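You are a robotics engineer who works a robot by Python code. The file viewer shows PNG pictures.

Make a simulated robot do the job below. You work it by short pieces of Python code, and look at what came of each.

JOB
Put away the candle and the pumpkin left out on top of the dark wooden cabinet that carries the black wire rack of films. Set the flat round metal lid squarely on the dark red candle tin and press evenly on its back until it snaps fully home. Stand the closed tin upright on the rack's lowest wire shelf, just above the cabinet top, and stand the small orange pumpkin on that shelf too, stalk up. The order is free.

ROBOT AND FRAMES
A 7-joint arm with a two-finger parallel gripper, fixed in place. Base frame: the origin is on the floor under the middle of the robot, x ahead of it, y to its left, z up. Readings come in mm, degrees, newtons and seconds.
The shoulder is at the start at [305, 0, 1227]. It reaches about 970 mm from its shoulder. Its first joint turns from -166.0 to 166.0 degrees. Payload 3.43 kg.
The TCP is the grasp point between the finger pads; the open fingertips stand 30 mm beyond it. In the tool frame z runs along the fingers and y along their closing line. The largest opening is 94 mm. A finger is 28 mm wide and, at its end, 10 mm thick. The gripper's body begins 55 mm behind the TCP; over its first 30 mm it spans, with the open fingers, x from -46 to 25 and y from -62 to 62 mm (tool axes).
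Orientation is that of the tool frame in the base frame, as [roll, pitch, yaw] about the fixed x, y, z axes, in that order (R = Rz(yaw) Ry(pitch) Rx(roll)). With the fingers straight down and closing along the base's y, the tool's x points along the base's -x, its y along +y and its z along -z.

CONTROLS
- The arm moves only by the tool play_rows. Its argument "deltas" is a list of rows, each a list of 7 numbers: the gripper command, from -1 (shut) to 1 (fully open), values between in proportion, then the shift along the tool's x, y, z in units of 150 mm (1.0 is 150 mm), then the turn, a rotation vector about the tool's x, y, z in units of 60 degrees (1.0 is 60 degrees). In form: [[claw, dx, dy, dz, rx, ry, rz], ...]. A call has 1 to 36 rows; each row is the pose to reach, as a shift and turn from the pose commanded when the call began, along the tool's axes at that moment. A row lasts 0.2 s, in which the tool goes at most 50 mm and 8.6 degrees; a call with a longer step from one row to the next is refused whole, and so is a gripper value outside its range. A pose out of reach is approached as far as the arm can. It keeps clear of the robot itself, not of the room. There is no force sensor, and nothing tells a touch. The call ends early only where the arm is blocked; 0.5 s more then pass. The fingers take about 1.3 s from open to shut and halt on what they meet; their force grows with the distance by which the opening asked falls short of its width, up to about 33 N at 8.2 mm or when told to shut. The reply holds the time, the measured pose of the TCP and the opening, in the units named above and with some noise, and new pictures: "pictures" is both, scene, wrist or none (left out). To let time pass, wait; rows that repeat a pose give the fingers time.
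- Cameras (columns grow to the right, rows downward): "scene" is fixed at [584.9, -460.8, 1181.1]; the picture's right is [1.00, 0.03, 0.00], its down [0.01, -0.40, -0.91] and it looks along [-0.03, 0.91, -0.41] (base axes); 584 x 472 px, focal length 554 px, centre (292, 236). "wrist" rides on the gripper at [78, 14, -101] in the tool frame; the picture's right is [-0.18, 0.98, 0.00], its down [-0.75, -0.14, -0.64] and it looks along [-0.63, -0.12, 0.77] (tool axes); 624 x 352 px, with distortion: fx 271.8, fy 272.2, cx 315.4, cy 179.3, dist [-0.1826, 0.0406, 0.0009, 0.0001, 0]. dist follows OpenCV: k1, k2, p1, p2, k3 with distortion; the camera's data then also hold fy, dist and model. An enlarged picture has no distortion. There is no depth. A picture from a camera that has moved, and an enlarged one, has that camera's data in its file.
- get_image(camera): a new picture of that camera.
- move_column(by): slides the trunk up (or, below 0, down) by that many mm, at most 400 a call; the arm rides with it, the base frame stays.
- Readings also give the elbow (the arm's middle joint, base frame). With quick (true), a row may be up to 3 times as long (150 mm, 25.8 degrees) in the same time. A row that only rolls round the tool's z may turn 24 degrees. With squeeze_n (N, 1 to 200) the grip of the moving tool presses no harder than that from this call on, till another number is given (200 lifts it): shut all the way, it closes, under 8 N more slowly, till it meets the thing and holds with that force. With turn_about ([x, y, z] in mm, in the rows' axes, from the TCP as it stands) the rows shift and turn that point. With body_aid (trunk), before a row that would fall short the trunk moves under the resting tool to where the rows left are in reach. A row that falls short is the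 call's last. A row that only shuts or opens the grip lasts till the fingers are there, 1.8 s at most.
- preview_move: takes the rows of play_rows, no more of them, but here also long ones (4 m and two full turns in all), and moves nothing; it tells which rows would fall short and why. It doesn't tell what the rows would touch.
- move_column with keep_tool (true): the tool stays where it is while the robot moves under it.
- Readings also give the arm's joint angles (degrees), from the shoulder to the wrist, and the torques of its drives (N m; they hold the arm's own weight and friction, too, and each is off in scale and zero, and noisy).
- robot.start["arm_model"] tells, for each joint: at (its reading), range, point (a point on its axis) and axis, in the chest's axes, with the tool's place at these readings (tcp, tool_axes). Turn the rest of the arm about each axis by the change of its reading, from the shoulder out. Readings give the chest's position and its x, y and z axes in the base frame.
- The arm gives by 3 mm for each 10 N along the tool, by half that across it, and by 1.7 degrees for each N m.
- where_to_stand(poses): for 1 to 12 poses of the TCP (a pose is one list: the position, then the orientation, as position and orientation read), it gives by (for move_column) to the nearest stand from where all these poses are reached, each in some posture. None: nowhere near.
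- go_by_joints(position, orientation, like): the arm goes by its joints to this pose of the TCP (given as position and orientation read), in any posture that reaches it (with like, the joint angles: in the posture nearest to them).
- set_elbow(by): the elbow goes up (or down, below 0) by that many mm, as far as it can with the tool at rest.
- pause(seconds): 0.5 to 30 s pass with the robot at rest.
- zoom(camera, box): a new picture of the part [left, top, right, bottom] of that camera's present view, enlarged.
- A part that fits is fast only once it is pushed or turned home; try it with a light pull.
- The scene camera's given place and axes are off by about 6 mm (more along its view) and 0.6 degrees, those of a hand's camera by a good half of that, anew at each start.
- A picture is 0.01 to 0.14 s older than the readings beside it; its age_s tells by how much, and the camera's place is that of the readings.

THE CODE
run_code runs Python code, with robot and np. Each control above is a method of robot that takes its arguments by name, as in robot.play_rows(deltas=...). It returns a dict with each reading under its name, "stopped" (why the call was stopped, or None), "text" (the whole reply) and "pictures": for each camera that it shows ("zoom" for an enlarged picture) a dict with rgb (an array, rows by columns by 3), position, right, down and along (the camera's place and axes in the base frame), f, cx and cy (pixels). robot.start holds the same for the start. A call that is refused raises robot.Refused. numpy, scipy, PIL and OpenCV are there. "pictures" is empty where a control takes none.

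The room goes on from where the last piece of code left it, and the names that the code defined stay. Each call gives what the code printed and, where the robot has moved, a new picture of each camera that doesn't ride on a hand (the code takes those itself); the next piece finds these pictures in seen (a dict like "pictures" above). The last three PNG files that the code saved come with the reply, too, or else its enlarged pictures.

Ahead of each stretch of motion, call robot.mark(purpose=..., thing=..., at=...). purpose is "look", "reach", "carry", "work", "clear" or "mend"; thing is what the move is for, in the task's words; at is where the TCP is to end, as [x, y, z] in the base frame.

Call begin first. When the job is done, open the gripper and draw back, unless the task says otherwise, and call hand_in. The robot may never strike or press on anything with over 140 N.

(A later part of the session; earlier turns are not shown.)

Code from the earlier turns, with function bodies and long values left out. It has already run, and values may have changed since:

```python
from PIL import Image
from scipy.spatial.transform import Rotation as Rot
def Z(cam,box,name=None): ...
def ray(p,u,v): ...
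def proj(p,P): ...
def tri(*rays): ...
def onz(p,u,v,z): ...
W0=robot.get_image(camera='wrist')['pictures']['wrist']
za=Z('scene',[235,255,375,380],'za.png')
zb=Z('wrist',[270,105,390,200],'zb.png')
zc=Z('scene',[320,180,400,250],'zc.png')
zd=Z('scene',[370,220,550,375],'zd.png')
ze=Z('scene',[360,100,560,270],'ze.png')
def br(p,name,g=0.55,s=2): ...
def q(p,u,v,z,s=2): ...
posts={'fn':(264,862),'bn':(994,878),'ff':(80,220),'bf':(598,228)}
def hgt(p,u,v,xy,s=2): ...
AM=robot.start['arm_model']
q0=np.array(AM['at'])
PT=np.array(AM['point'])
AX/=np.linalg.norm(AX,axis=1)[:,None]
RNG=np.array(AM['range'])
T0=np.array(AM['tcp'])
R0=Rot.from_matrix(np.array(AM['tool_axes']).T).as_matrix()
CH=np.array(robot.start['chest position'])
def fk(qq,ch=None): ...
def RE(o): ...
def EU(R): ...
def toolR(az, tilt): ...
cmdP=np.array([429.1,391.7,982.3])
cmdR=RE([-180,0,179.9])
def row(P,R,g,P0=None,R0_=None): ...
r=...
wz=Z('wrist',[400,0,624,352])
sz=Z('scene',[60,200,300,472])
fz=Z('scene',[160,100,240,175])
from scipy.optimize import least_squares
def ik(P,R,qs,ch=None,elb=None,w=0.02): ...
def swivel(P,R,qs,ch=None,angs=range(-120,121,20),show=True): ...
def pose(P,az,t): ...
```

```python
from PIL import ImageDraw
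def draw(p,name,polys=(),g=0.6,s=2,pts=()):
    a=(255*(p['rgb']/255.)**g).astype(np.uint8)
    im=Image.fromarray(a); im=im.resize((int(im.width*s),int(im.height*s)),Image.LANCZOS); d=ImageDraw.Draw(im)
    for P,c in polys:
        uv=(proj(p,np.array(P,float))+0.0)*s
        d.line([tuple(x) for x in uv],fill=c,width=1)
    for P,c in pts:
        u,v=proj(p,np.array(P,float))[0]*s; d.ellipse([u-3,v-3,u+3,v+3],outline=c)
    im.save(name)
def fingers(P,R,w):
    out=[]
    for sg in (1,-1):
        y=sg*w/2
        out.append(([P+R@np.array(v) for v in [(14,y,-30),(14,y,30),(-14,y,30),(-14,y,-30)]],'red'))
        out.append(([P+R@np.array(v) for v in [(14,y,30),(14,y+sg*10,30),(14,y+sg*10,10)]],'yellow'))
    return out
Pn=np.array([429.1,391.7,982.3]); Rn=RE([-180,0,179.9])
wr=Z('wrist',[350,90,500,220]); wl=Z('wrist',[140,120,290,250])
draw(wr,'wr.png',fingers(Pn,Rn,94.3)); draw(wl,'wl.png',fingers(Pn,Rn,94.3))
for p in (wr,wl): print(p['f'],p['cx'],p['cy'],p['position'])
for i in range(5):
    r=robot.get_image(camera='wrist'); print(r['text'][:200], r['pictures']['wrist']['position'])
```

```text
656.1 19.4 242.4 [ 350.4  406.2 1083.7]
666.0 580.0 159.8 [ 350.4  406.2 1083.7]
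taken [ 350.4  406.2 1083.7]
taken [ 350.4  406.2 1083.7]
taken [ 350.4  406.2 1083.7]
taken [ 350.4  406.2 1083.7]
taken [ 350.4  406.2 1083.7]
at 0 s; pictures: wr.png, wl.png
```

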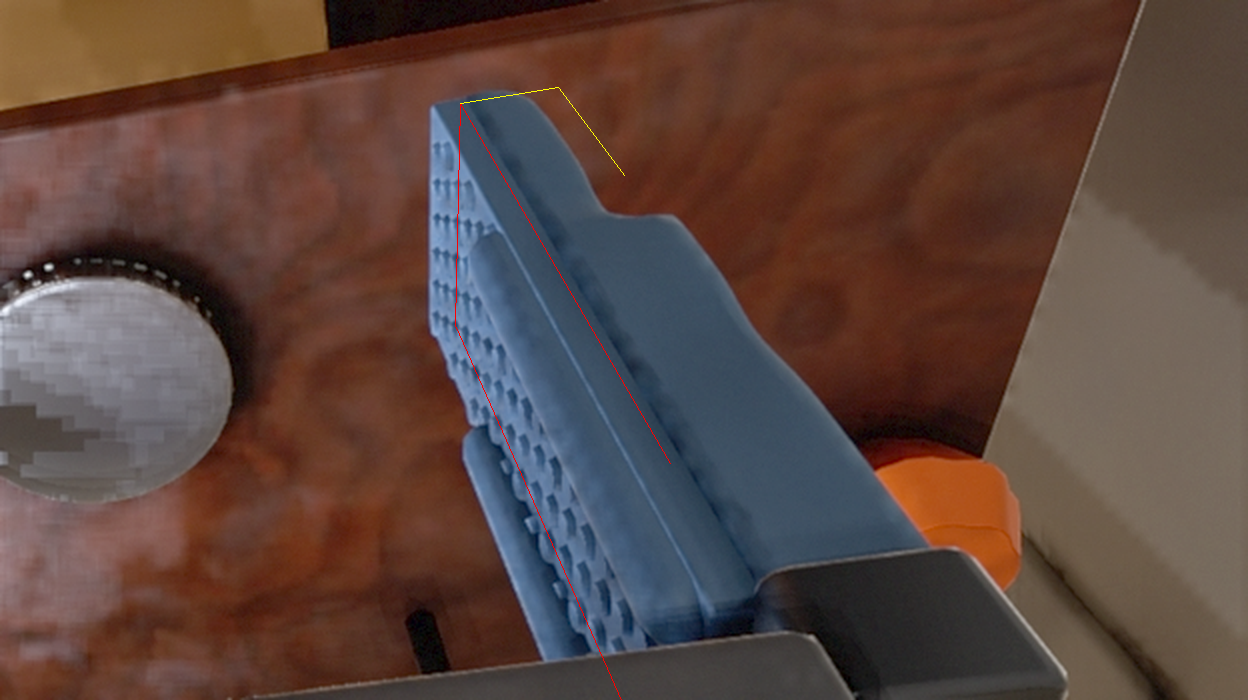

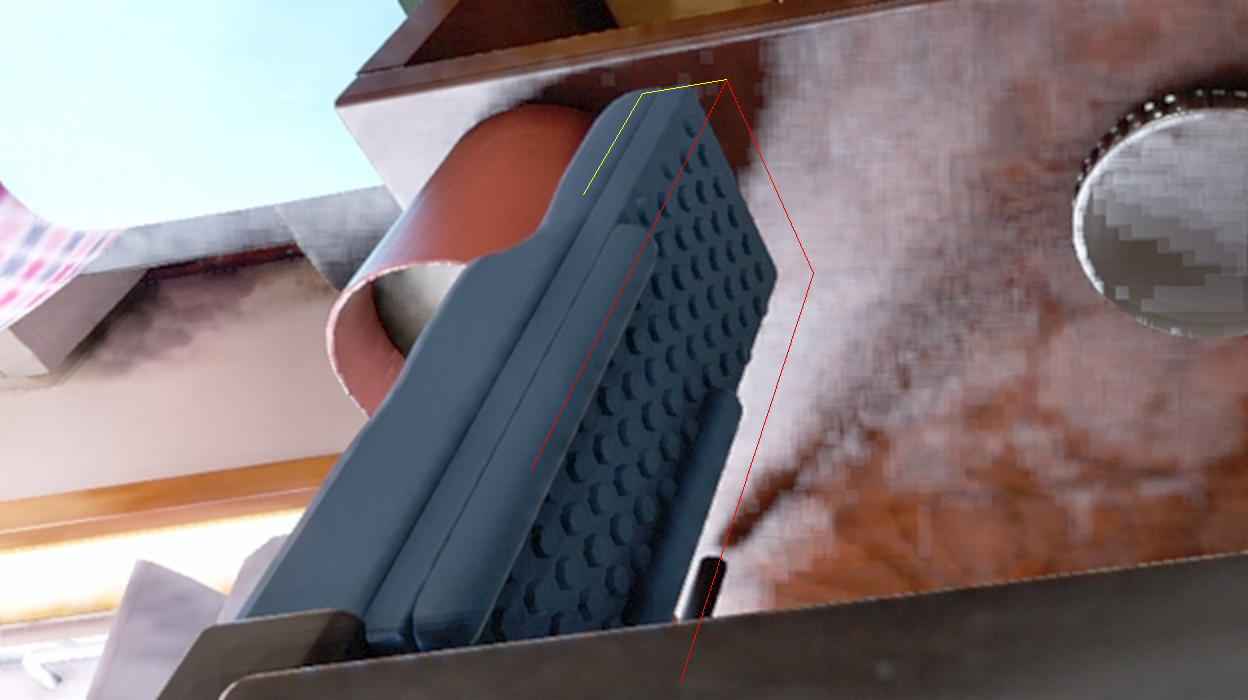

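```python
from scipy.ndimage import map_coordinates, gaussian_filter
def corr(p,d):
    # d: 3 shifts (camera axes, mm) + 3 turns (deg, camera axes)
    M=np.c_[p['right'],p['down'],p['along']]; M=Rot.from_matrix(M).as_matrix()
    M2=M@Rot.from_rotvec(np.radians(d[3:6])).as_matrix()
    o=dict(p); o['position']=np.array(p['position'])+M@d[:3]; o['right'],o['down'],o['along']=M2.T
    return o
def circ(c,r,a0=0,a1=360,n=90):
    a=np.radians(np.linspace(a0,a1,n)); return np.c_[c[0]+r*np.cos(a),c[1]+r*np.sin(a),np.full(n,c[2])]
def cres(p,uv,c,r):
    # signed pixel distance of image points from the projected circle
    uv=np.atleast_2d(np.array(uv,float))
    C=proj(p,circ(c,r,0,360,361)); 
    D=np.linalg.norm(uv[:,None]-C[None,:-1],axis=2); i=D.argmin(1)
    t=C[(i+1)%360]-C[(i-1)%360]; t/=np.linalg.norm(t,axis=1)[:,None]
    e=uv-C[i]; return t[:,0]*e[:,1]-t[:,1]*e[:,0]
V=dict(tz=722,lx=597,ly=377,lr=44.5,lh=13,tx=560,ty=178,tr=41.5,th=85,fw=0,px=695,py=635,cx=507,cy0=120,cy1=665,cx1=507)
for i in range(6): V['s%d'%i]=0; V['w%d'%i]=0
def cam(p,v):
    k='s' if abs(p['position'][1]+460.8)<0.5 else 'w'
    return corr(p,np.array([v[k+str(i)] for i in range(6)]))
OBS={}
def solve(free=None):
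    ks=list(V) if free is None else free
    def f(x,det=False):
        v=dict(V); v.update(zip(ks,x)); out={}
        out['prior']=np.array([v['s0']/4,v['s1']/4,v['s2']/7,v['s3']/.4,v['s4']/.4,v['s5']/.4,v['w0']/2.5,v['w1']/2.5,v['w2']/3.5,v['w3']/.25,v['w4']/.25,v['w5']/.25,v['fw']/.6,(v['cx']-v['cx1'])/30])
        for n,fn_ in OBS.items(): out[n]=np.ravel(fn_(v))
        return out if det else np.concatenate(list(out.values()))
    s=least_squares(f,[V[k] for k in ks],loss='soft_l1',f_scale=2,diff_step=None,x_scale=1.0)
    V.update(zip(ks,s.x)); cov=np.linalg.pinv(s.jac.T@s.jac)
    print({k:(round(float(V[k]),2),round(float(np.sqrt(cov[i,i])),2)) for i,k in enumerate(ks)})
    print({n:round(float(np.sqrt(np.mean(r**2))),2) for n,r in f(s.x,True).items()})
def pt(p,P,uv,sig,s=1): return lambda v:(proj(cam(p,v),P(v))[0]-np.array(uv)/s)/sig
def ci(p,c,r,uv,sig,s=1): return lambda v:cres(cam(p,v),np.array(uv,float)/s,c(v),r(v))/sig
TP=lambda x,y,z,P=Pn,R=Rn:(lambda v:P+R@np.array([x,y+np.sign(y)*v['fw'],z]))
OBS['f1']=pt(wr,TP(14,47.15,30),(430,106),1.5,2);OBS['f2']=pt(wr,TP(-14,47.15,30),(430,332),1.5,2)
OBS['f3']=pt(wl,TP(14,-47.15,30),(690,84),1.5,2);OBS['f4']=pt(wl,TP(-14,-47.15,30),(778,275),1.5,2)
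OBS['f5']=pt(fz,TP(0,-55,30),(555,815),3,2);OBS['f6']=pt(fz,TP(-14,47.15,30),(807,602),3,2)
lidtop=lambda v:(v['lx'],v['ly'],v['tz']+v['lh']); lidbot=lambda v:(v['lx'],v['ly'],v['tz']); lr=lambda v:v['lr']
tintop=lambda v:(v['tx'],v['ty'],v['tz']+v['th']); tinbot=lambda v:(v['tx'],v['ty'],v['tz']); tr=lambda v:v['tr']
OBS['l1']=ci(za,lidtop,lr,[(307,43.5),(207,91),(407.5,91),(320,134.5),(240,56),(375,56),(380,121)],1.2)
OBS['l1b']=ci(za,lidbot,lr,[(330,157),(380,142)],1.5)
OBS['l2']=ci(zb,lidtop,lr,[(194,210),(401,200),(298,288),(298,120),(230,268),(370,262)],1.5)
OBS['l2b']=ci(zb,lidbot,lr,[(298,105)],1.5)
OBS['t1']=ci(za,tintop,tr,[(95,188),(333.5,190),(214,128),(214,248)],1.2)
OBS['t1b']=ci(za,tinbot,tr,[(214,441),(99,378),(328,380)],1.5)
OBS['t2']=ci(wl,tintop,tr,[(326,335),(400,262),(360,410)],1.5,2)
OBS['t2b']=ci(wl,tinbot,tr,[(545,103)],2,2)
OBS['c1']=pt(wl,lambda v:(v['cx'],v['cy0'],v['tz']),(336,106),1.5,2)
OBS['c2']=pt(sz,lambda v:(v['cx'],v['cy0'],v['tz']),(802,618),1,2)
OBS['c3']=pt(sz,lambda v:(v['cx1'],v['cy1'],v['tz']),(889,71),1,2)
OBS['c4']=pt(wz,lambda v:(v['cx1'],v['cy1'],v['tz']),(975,174),0.7,2)
OBS['p']=lambda v:[(v['px']-695)/50,(v['py']-635)/50]
solve()
L=[(circ(lidtop(V),V['lr']),'lime'),(circ(lidbot(V),V['lr']),'cyan'),(circ(tintop(V),V['tr']),'lime'),(circ(tinbot(V),V['tr']),'cyan')]
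draw(cam(za,V),'a.png',L);draw(cam(wl,V),'b.png',L+fingers(Pn,Rn,94.3));draw(cam(zb,V),'c.png',L)
```

```text
{'tz': (731.29, 1.89), 'lx': (597.38, 1.42), 'ly': (380.54, 1.11), 'lr': (44.48, 0.35), 'lh': (11.22, 0.55), 'tx': (562.8, 1.28), 'ty': (178.52, 1.78), 'tr': (41.64, 0.4), 'th': (77.72, 0.8), 'fw': (0.38, 0.39), 'px': (695.0, 50.0), 'py': (635.0, 50.0), 'cx': (511.22, 1.3), 'cy0': (123.42, 2.18), 'cy1': (674.79, 2.82), 'cx1': (508.34, 1.45), 's0': (2.21, 2.74), 'w0': (3.82, 0.65), 's1': (0.25, 2.36), 'w1': (-0.38, 0.6), 's2': (3.79, 6.35), 'w2': (0.44, 1.21), 's3': (0.69, 0.16), 'w3': (0.05, 0.19), 's4': (0.29, 0.17), 'w4': (-0.03, 0.21), 's5': (-0.01, 0.18), 'w5': (-0.15, 0.14)}
{'prior': 0.72, 'f1': 0.42, 'f2': 0.57, 'f3': 0.39, 'f4': 0.69, 'f5': 0.18, 'f6': 0.33, 'l1': 0.84, 'l1b': 0.69, 'l2': 0.33, 'l2b': 0.01, 't1': 0.43, 't1b': 0.5, 't2': 0.2, 't2b': 0.23, 'c1': 0.37, 'c2': 0.44, 'c3': 0.41, 'c4': 0.13, 'p': 0.0}
at 0 s; pictures: a.png, b.png, c.png
```

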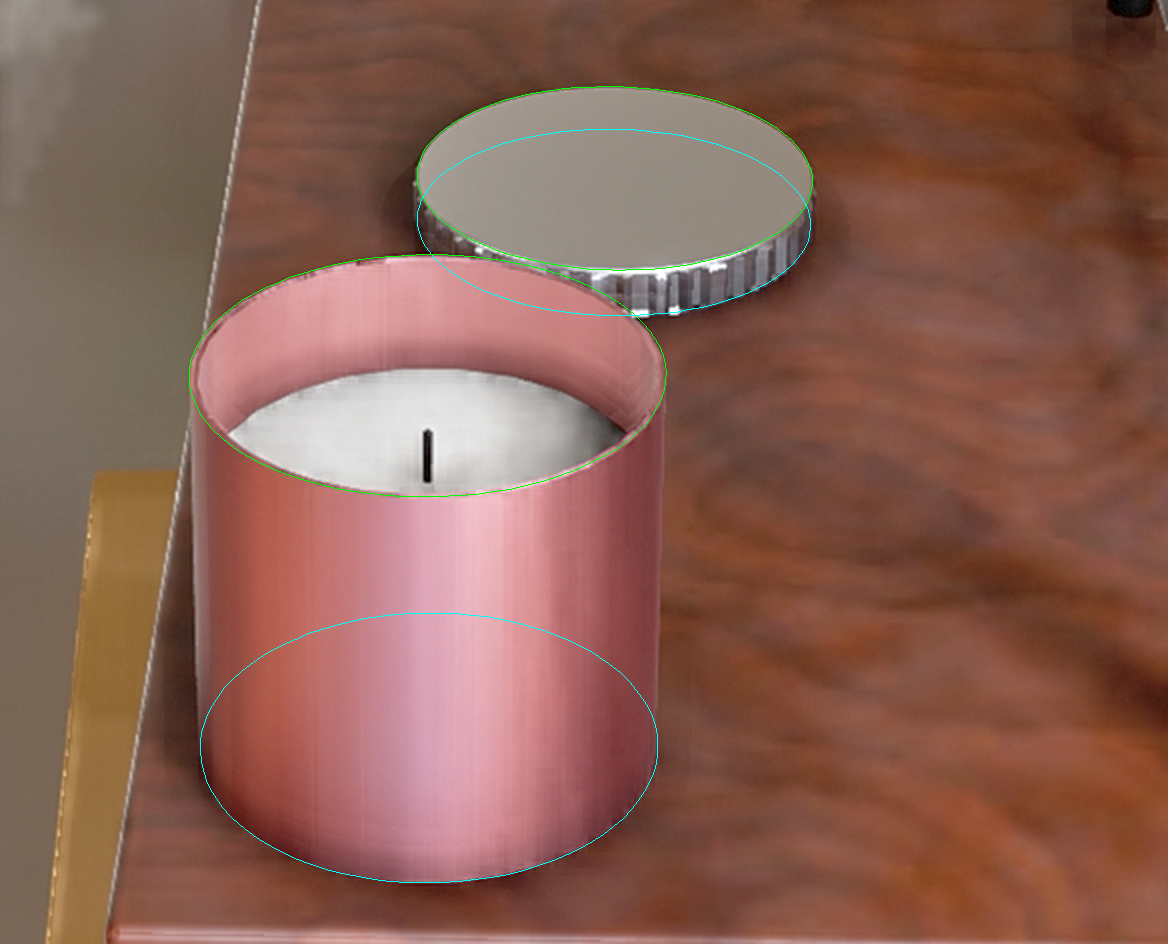

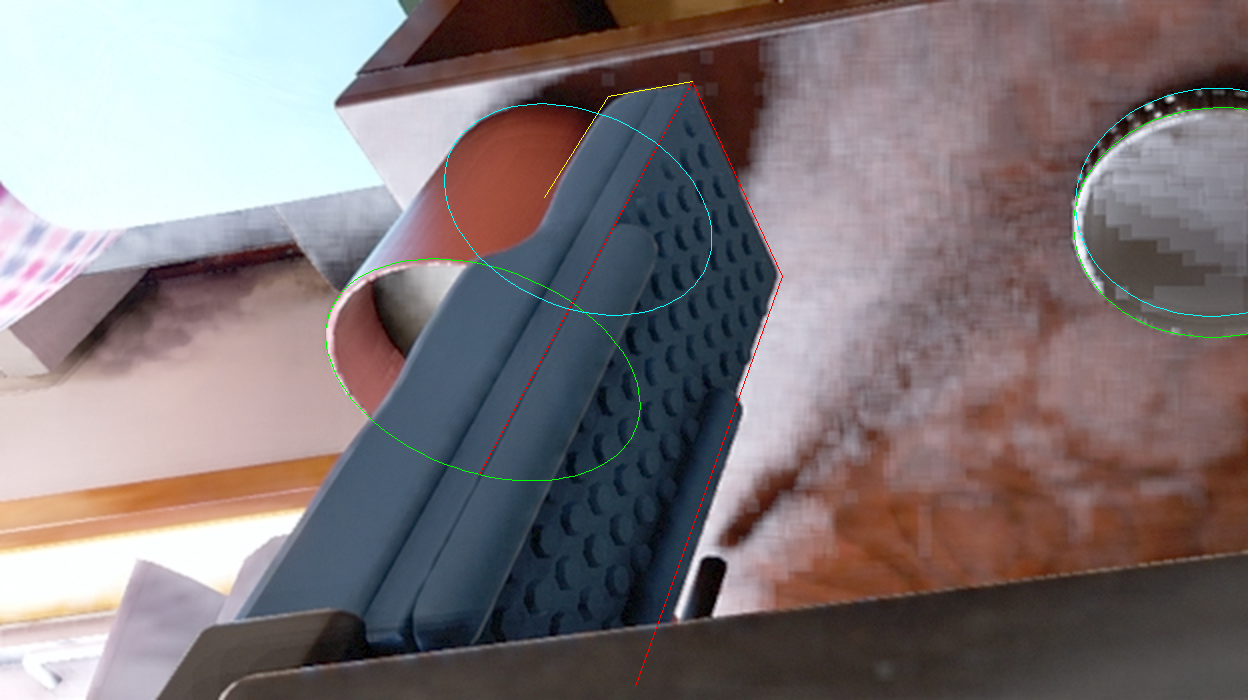

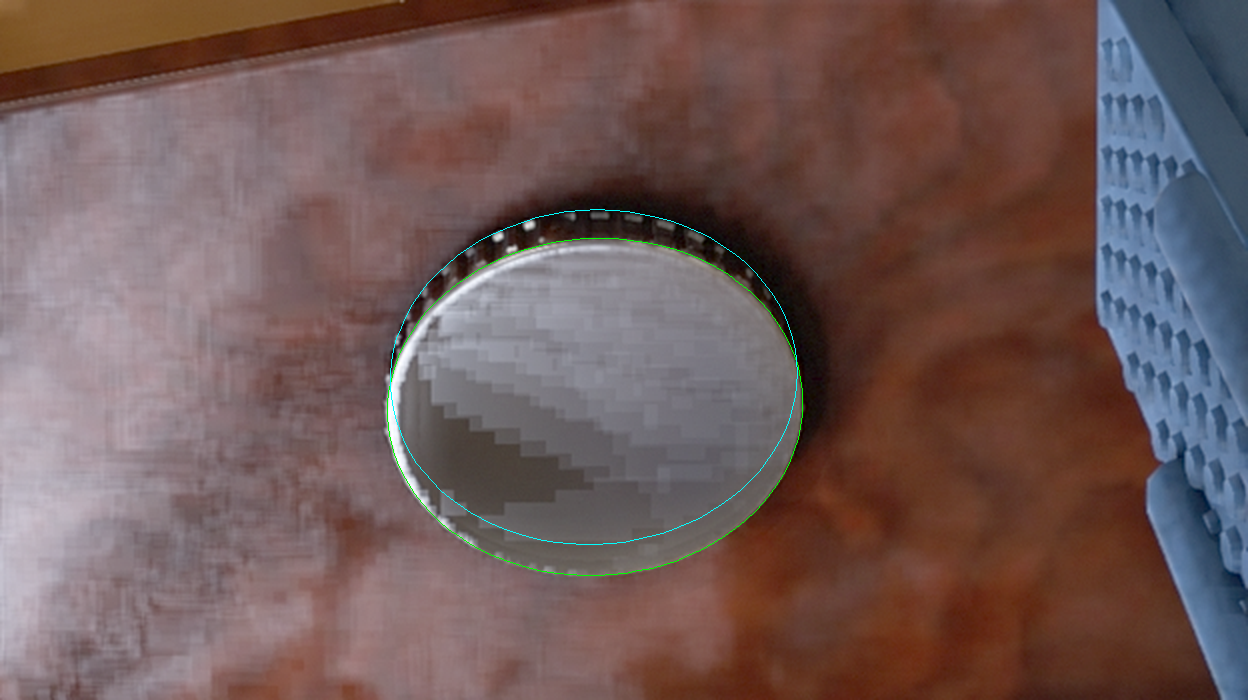

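```python
zt=V['tz']; c=lambda p:cam(p,V)
fn,bn,ff,bf=[q(c(zd),*posts[k],zt) for k in ('fn','bn','ff','bf')]
print(fn,bn,ff,bf)
print(hgt(c(zd),90,138,ff[:2]),hgt(c(zd),614,146,bf[:2]))
for zz in (758,761,764): print(zz,[q(c(zd),*uv,zz) for uv in [(506,743),(785,747),(251,130)]])
print('cone base',q(c(zd),373,218,763),q(c(zd),574,235,763),q(c(zd),480,268,763))
print('shelf2',[hgt(c(ze),644,411,(778,fn[1]-3)),hgt(c(ze),932,415,(836,fn[1]-3))])
print('pumpkin',q(c(zc),262,346,zt,1))
print('post foot', tri(ray(c(wr),424/2,620/2),ray(c(zd),40,110)), tri(ray(c(wl),712/2,565/2),ray(c(zd),132,431)))
def segd(a,b,xy):
    a=a[:2];b=b[:2];t=np.clip((xy-a)@(b-a)/((b-a)@(b-a)),0,1); return np.linalg.norm(a+t*(b-a)-xy)
def clear(pts): return min(segd(pts[1],pts[3],fn[:2]),segd(pts[3],pts[5],fn[:2])),segd(pts[3],pts[5],ff[:2])
H=np.array([597.4,380.5,797])
o=swivel(H,toolR(0,0),q0,angs=[110,105,100,95])
qh=o[100]
for t in np.linspace(0,1,9):
    p,r,pts=fk(q0+(qh-q0)*t); print(round(t,2),p,EU(r),pts[3],np.array(clear(pts)))
# least-motion continuation
qq=qh.copy()
for P in [(597,380,763),(597,380,830),(580,280,865),(563,178,865),(563,178,832)]:
    p0=fk(qq)[0]
    for t in np.linspace(0,1,8)[1:]: qq,e,pts=ik(p0+(np.array(P)-p0)*t,toolR(0,0),qq)
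    print(P,qq,pts[3],np.array(clear(pts)))
```

```text
[728.7 163.9 731.3] [887.9 162.3 731.3] [727.2 495.7 731.3] [887.1 494.4 731.3]
[728.6 495.5 759.1] [888.6 494.  759.2]
758 [array([780.7, 171.8, 758. ]), array([841.5, 171.9, 758. ]), array([779.7, 506.1, 758. ])]
761 [array([779.3, 167.3, 761. ]), array([839.7, 167.4, 761. ]), array([778.3, 499.2, 761. ])]
764 [array([777.9, 162.9, 764. ]), array([837.9, 163. , 764. ]), array([777. , 492.4, 764. ])]
cone base [802.4 432.  763. ] [857.8 422.2 763. ] [825.9 399.8 763. ]
shelf2 [array([778.7, 160.7, 994.4]), array([837.7, 160.2, 994.3])]
pumpkin [696.1 616.5 731.3]
post foot (array([726.2, 486.1, 736. ]), [0.4410646912860661, 0.4410646912860456]) (array([727.4, 156.2, 737.2]), [0.5565953628166808, 0.5565953628167185])
110 [  2.1  59.  -97.4 104.   58.3 -91.  103.6] 0.0 elbow [ 649.5   25.3 1016. ]
105 [   1.5   62.7 -100.4  104.    61.1  -87.5  105.7] 0.0 elbow [ 661.1   28.6 1036.6]
100 [   0.6   66.3 -103.4  104.    63.7  -83.8  107.7] 0.0 elbow [ 671.2   33.3 1057.8]
95 [  -0.4   69.9 -106.3  104.    66.3  -80.1  109.4] 0.0 elbow [ 679.8   39.4 1079.2]
0.0 [428.2 390.2 985.7] [180.    0.1 180. ] [ 641.1  138.  1049. ] [ 91.3 296.8]
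0.12 [442.4 397.4 964.9] [-179.6   -0.8  179.9] [ 646.4  125.9 1050.1] [ 90.6 284.5]
0.25 [458.8 402.7 942.9] [-179.4   -1.5  179.8] [ 651.3  113.6 1051.2] [ 92.3 270.4]
0.38 [477.4 406.1 919.9] [-179.4   -2.   179.7] [ 655.8  100.9 1052.3] [ 94.3 254.7]
0.5 [498.  406.9 896.1] [-179.4   -2.1  179.6] [ 659.9   87.9 1053.4] [ 94.9 237.4]
0.62 [520.6 405.1 871.7] [-179.6   -2.   179.6] [ 663.4   74.6 1054.5] [ 94.2 218.5]
0.75 [544.8 400.2 846.9] [-179.7   -1.6  179.6] [ 666.5   61.1 1055.6] [ 92.  200.4]
0.88 [570.5 392.1 821.9] [-179.9   -0.9  179.7] [ 669.1   47.3 1056.7] [ 88.4 184.9]
1.0 [597.4 380.5 797. ] [ 180.   -0. -180.] [ 671.2   33.3 1057.8] [ 83.4 173.6]
(597, 380, 763) [   0.4   64.  -105.7  100.9   61.3  -81.1  106.5] [ 663.3   34.7 1042. ] [ 88.5 174.2]
(597, 380, 830) [   0.9   68.5 -101.   106.9   66.3  -86.3  108.9] [ 678.2   32.1 1073.4] [ 79.1 174.2]
(580, 280, 865) [  15.4   71.3 -104.5  124.8   66.6  -89.3  112. ] [ 680.5  -64.4 1089.6] [110.2 261.2]
(563, 178, 865) [  31.3   73.9 -112.1  137.5   63.   -87.8  109.9] [ 651.4 -168.8 1101.6] [157.1 357.6]
(563, 178, 832) [  31.6   71.7 -116.3  134.8   58.7  -85.6  108.7] [ 645.  -168.5 1084.9] [158.  357.6]
at 0 s; pictures: none, as the robot has not moved
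```

```python
def show(r): print(r['text'].split('chest axes')[0], 'stopped:',r['stopped'])
robot.mark(purpose='reach',thing='flat round metal lid',at=[597,380,763])
r=robot.go_by_joints(position=[597.4,380.5,797],orientation=[180,0,180],like=[float(x) for x in o[105]])
show(r)
cmdP=np.array([597.4,380.5,797]); cmdR=toolR(0,0)
P1=np.array(r['position']);R1=RE(r['orientation'])
W1=robot.get_image(camera='wrist')['pictures']['wrist']
w1=Z('wrist',[190,20,440,200]); s1=Z('scene',[260,205,360,305])
draw(cam(W1,V),'a.png',L);draw(cam(w1,V),'b.png',L+fingers(P1,R1,94.3));draw(cam(s1,V),'c.png',L+fingers(P1,R1,94.3))
```

```text
time_s: 2.2
position: [597.5, 381.2, 797.0]
orientation: [-179.9, -0.2, 179.8]
gripper_width: 94.3
joint angles: [2.0, 59.4, -97.5, 104.3, 58.7, -91.0, 104.3]
joint torques: [-0.3, 17.4, 8.56, 4.82, -0.14, 0.08, -0.05]
elbow: [650.4, 28.1, 1016.8]
trunk travel left (down, up): [-342.0, 148.0]
chest position: [307.3, 0.1, 1226.6]
 stopped: None
at 2 s; pictures: scene, a.png, b.png, c.png
```

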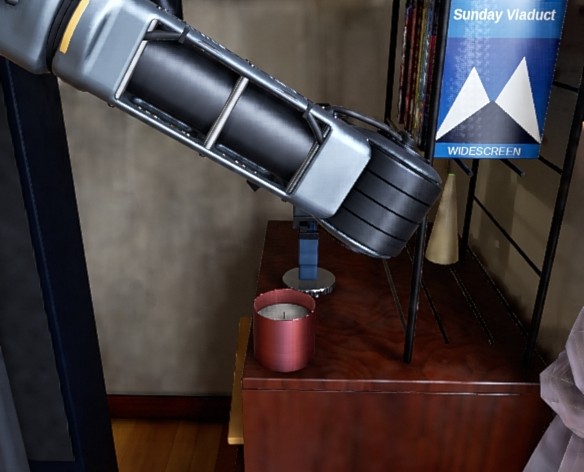

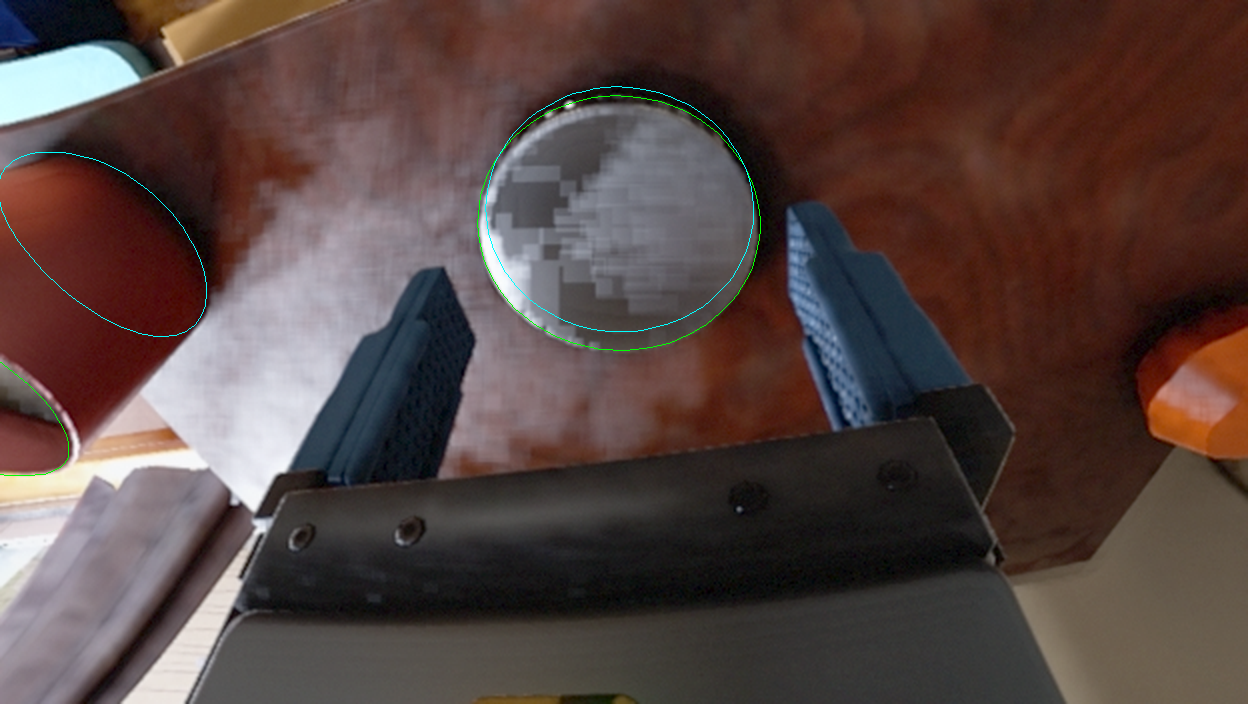

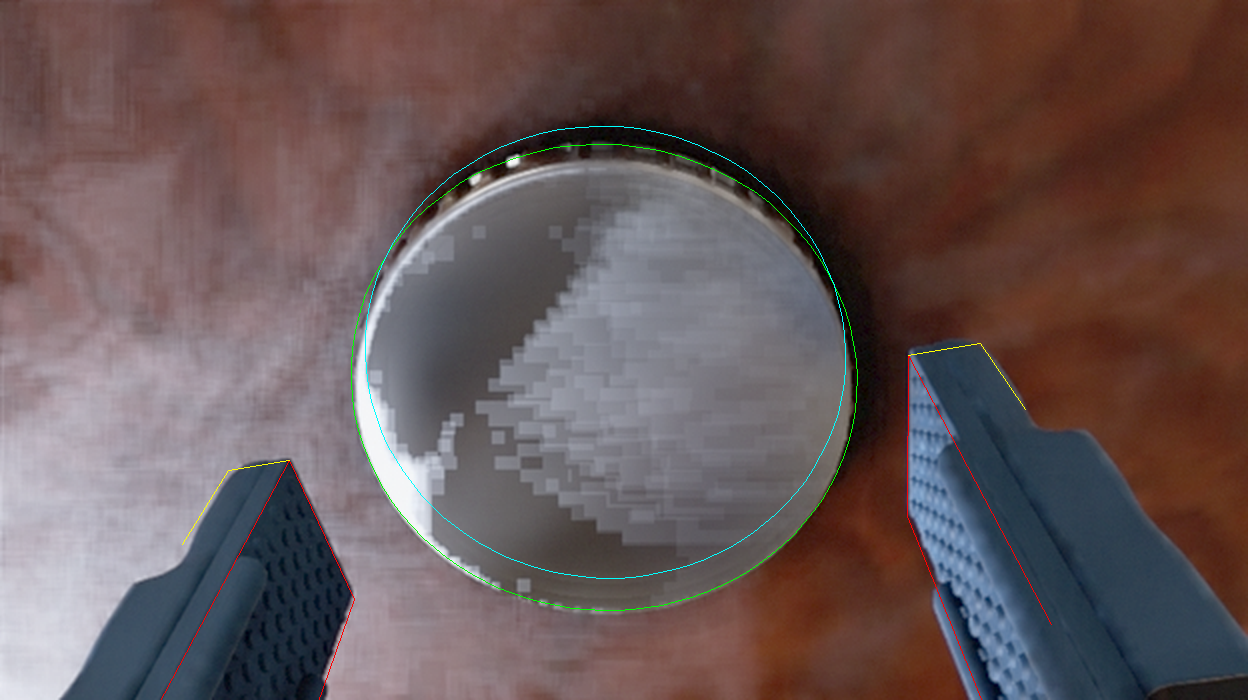

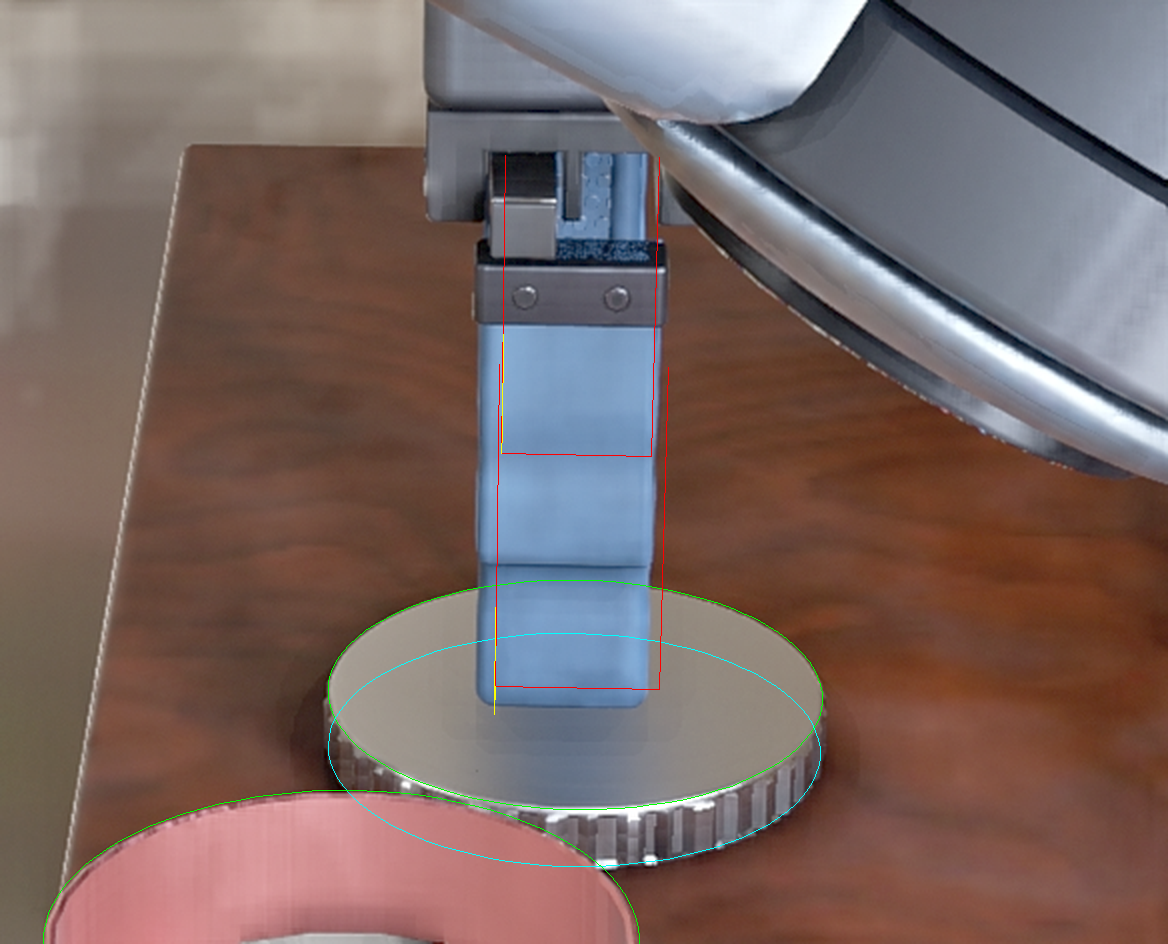

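```python
def edges(p,c,r,a0,a1,n,rng=14,sign=0,sg=1.0,ch=None):
    pc=cam(p,V); C=circ(c,r,a0,a1,n); uv=proj(pc,C)
    uo=proj(pc,np.array(c)+(C-np.array(c))*1.01); t=proj(pc,circ(c,r,a0+.5,a1+.5,n))-uv
    nn=np.c_[t[:,1],-t[:,0]]; nn/=np.linalg.norm(nn,axis=1)[:,None]; nn*=np.sign(((uo-uv)*nn).sum(1))[:,None]
    im=p['rgb'].astype(float); im=255*(im/255)**0.6
    g=gaussian_filter(im.mean(2) if ch is None else im@np.array(ch,float),sg)
    ss=np.arange(-rng,rng+.01,.25); out=[]
    for a,b in zip(uv,nn):
        X=a+ss[:,None]*b; pr=map_coordinates(g,[X[:,1]-.5,X[:,0]-.5],order=1); d=np.gradient(pr)
        d=np.abs(d) if sign==0 else sign*d
        out.append(X[d.argmax()])
    return np.array(out)
def dots(name,uv,s=2,col='magenta'):
    im=Image.open(name); d=ImageDraw.Draw(im)
    for u,v in np.array(uv)*s: d.ellipse([u-2,v-2,u+2,v+2],outline=col)
    im.save(name)
# per-view noise of the pose reading
VIEWS={}
def addview(n,p):
    VIEWS[n]=np.array(p['position'])
    for i in range(6): V['%s_%d'%(n,i)]=0
    OBS['pv'+n]=lambda v:[v['%s_%d'%(n,i)]/(0.4 if i<3 else 0.12) for i in range(6)]
def cam(p,v):
    if abs(p['position'][1]+460.8)<0.5: return corr(p,np.array([v['s'+str(i)] for i in range(6)]))
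    d=np.array([v['w'+str(i)] for i in range(6)])
    if not p.get('own'):
        for n,pos in VIEWS.items():
            if np.linalg.norm(pos-p['position'])<0.5: d=d+np.array([v['%s_%d'%(n,i)] for i in range(6)])
    return corr(p,d)
addview('v0',W0);addview('v1',W1)
wro=dict(wr,own=1);wlo=dict(wl,own=1)
OBS['f1']=pt(wro,TP(14,47.15,30),(430,106),1.5,2);OBS['f2']=pt(wro,TP(-14,47.15,30),(430,332),1.5,2)
OBS['f3']=pt(wlo,TP(14,-47.15,30),(690,84),1.5,2);OBS['f4']=pt(wlo,TP(-14,-47.15,30),(778,275),1.5,2)
OBS['f7']=pt(s1,TP(0,-55,30,P1,R1),(562,708),2,2)
OBS['l3']=ci(w1,lidtop,lr,[(355,385),(852,380),(605,157),(600,611),(410,522),(790,540),(440,213),(770,215)],1.2,2)
w1t=Z('wrist',[0,60,140,260]); w1p=Z('wrist',[500,130,624,260])
solve()
L=[(circ(lidtop(V),V['lr']),'lime'),(circ(lidbot(V),V['lr']),'cyan'),(circ(tintop(V),V['tr']),'lime'),(circ(tinbot(V),V['tr']),'cyan')]
draw(cam(w1t,V),'a.png',L);draw(cam(w1,V),'b.png',L+fingers(P1,R1,94.3));draw(cam(w1p,V),'c.png',L+fingers(P1,R1,94.3))
```

```text
{'tz': (729.89, 0.85), 'lx': (599.35, 0.56), 'ly': (380.45, 0.57), 'lr': (44.68, 0.27), 'lh': (11.39, 0.54), 'tx': (564.52, 0.76), 'ty': (176.9, 1.14), 'tr': (41.97, 0.28), 'th': (78.43, 0.59), 'fw': (0.76, 0.35), 'px': (695.0, 50.0), 'py': (635.0, 50.0), 'cx': (512.68, 1.02), 'cy0': (121.27, 1.36), 'cy1': (676.87, 1.87), 'cx1': (509.4, 1.28), 's0': (3.23, 2.77), 'w0': (3.73, 0.55), 's1': (0.53, 2.38), 'w1': (-0.42, 0.55), 's2': (-3.18, 2.74), 'w2': (-0.82, 1.01), 's3': (0.66, 0.15), 'w3': (-0.06, 0.17), 's4': (0.32, 0.18), 'w4': (0.02, 0.17), 's5': (-0.16, 0.14), 'w5': (-0.14, 0.14), 'v0_0': (-0.0, 0.39), 'v0_1': (0.04, 0.38), 'v0_2': (0.03, 0.39), 'v0_3': (-0.02, 0.1), 'v0_4': (-0.01, 0.1), 'v0_5': (-0.03, 0.11), 'v1_0': (0.07, 0.38), 'v1_1': (0.09, 0.37), 'v1_2': (-0.12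, 0.39), 'v1_3': (-0.03, 0.11), 'v1_4': (0.02, 0.12), 'v1_5': (0.01, 0.12)}
{'prior': 0.79, 'f1': 0.56, 'f2': 0.89, 'f3': 0.29, 'f4': 0.39, 'f5': 0.1, 'f6': 0.51, 'l1': 0.99, 'l1b': 0.72, 'l2': 0.21, 'l2b': 0.26, 't1': 0.4, 't1b': 0.38, 't2': 0.25, 't2b': 0.18, 'c1': 0.37, 'c2': 0.43, 'c3': 0.53, 'c4': 0.14, 'p': 0.0, 'pvv0': 0.14, 'pvv1': 0.21, 'f7': 0.88, 'l3': 0.47}
at 2 s; pictures: a.png, b.png, c.png
```

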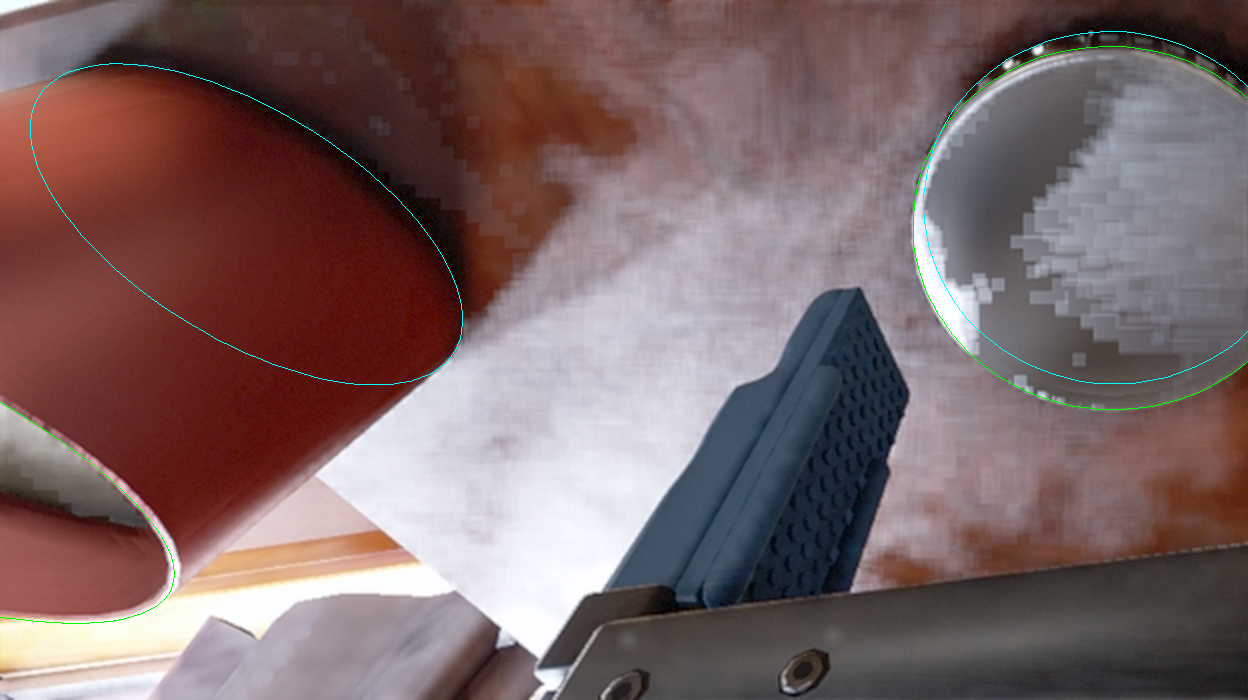

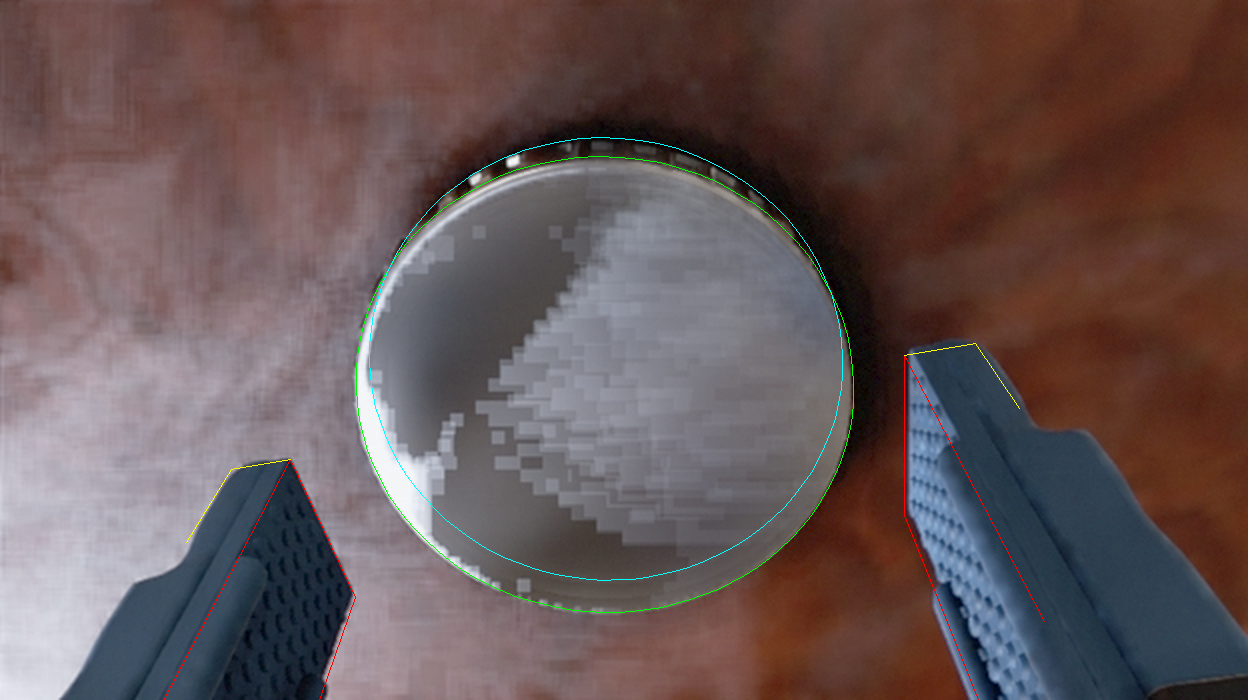

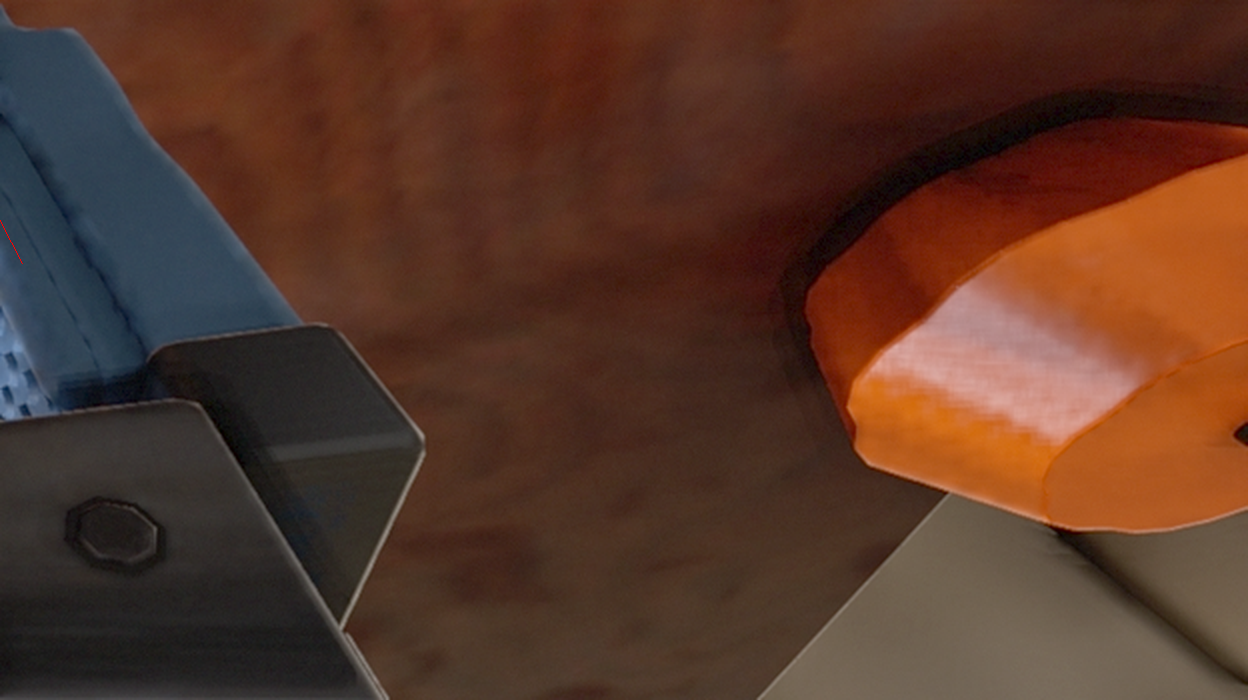

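```python
from scipy.spatial.transform import Slerp
def play(poses,**kw):
    global cmdP,cmdR
    rows=[row(P,R,g) for P,R,g in poses]
    r=robot.play_rows(deltas=rows,**kw)
    if r['stopped'] is None: cmdP=np.array(poses[-1][0],float); cmdR=poses[-1][1]
    else: print('STOPPED',r['text'])
    print('cmd',cmdP,'meas',r['position'],r['orientation'],'w',r['gripper_width'],'elbow',r['elbow'],'q',r['joint angles'],'tq',r['joint torques'],'ch',r['chest position'])
    return r
D=toolR(0,0)
r=play([([599,380.1,786],D,1),([599.4,380.0,776],D,1),([599.4,380.0,768],D,1),([599.4,380.0,762.5],D,1)])
P2=np.array(r['position']);R2=RE(r['orientation'])
w2=Z('wrist',[190,50,440,230]); s2=Z('scene',[260,225,360,305])
draw(cam(w2,V),'a.png',L+fingers(P2,R2,94.3));draw(cam(s2,V),'b.png',L+fingers(P2,R2,94.3))
if abs(P2[2]-762.5)<1.5 and r['stopped'] is None:
    r=play([(cmdP,D,-1)],squeeze_n=22)
    w3=Z('wrist',[190,50,440,230]); draw(cam(w3,V),'c.png',L)
```

```text
cmd [599.4 380.  762.5] meas [600.3, 380.3, 763.7] [-179.9, -0.2, 179.8] w 94.3 elbow [640.1, 23.1, 1004.3] q [2.2, 57.7, -99.8, 100.9, 56.5, -87.7, 102.4] tq [0.12, 17.81, 8.84, 5.69, -0.02, 0.07, -0.03] ch [307.3, 0.1, 1226.6]
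cmd [599.4 380.  762.5] meas [599.9, 380.2, 764.0] [-179.8, 0.1, 179.8] w 90.0 elbow [642.6, 26.8, 1007.1] q [2.2, 57.7, -99.9, 101.0, 56.4, -87.8, 102.6] tq [0.22, 16.4, 8.22, 4.93, -0.13, 0.02, -0.07] ch [307.2, 0.1, 1226.6]
at 5 s; pictures: scene, a.png, b.png, c.png
```

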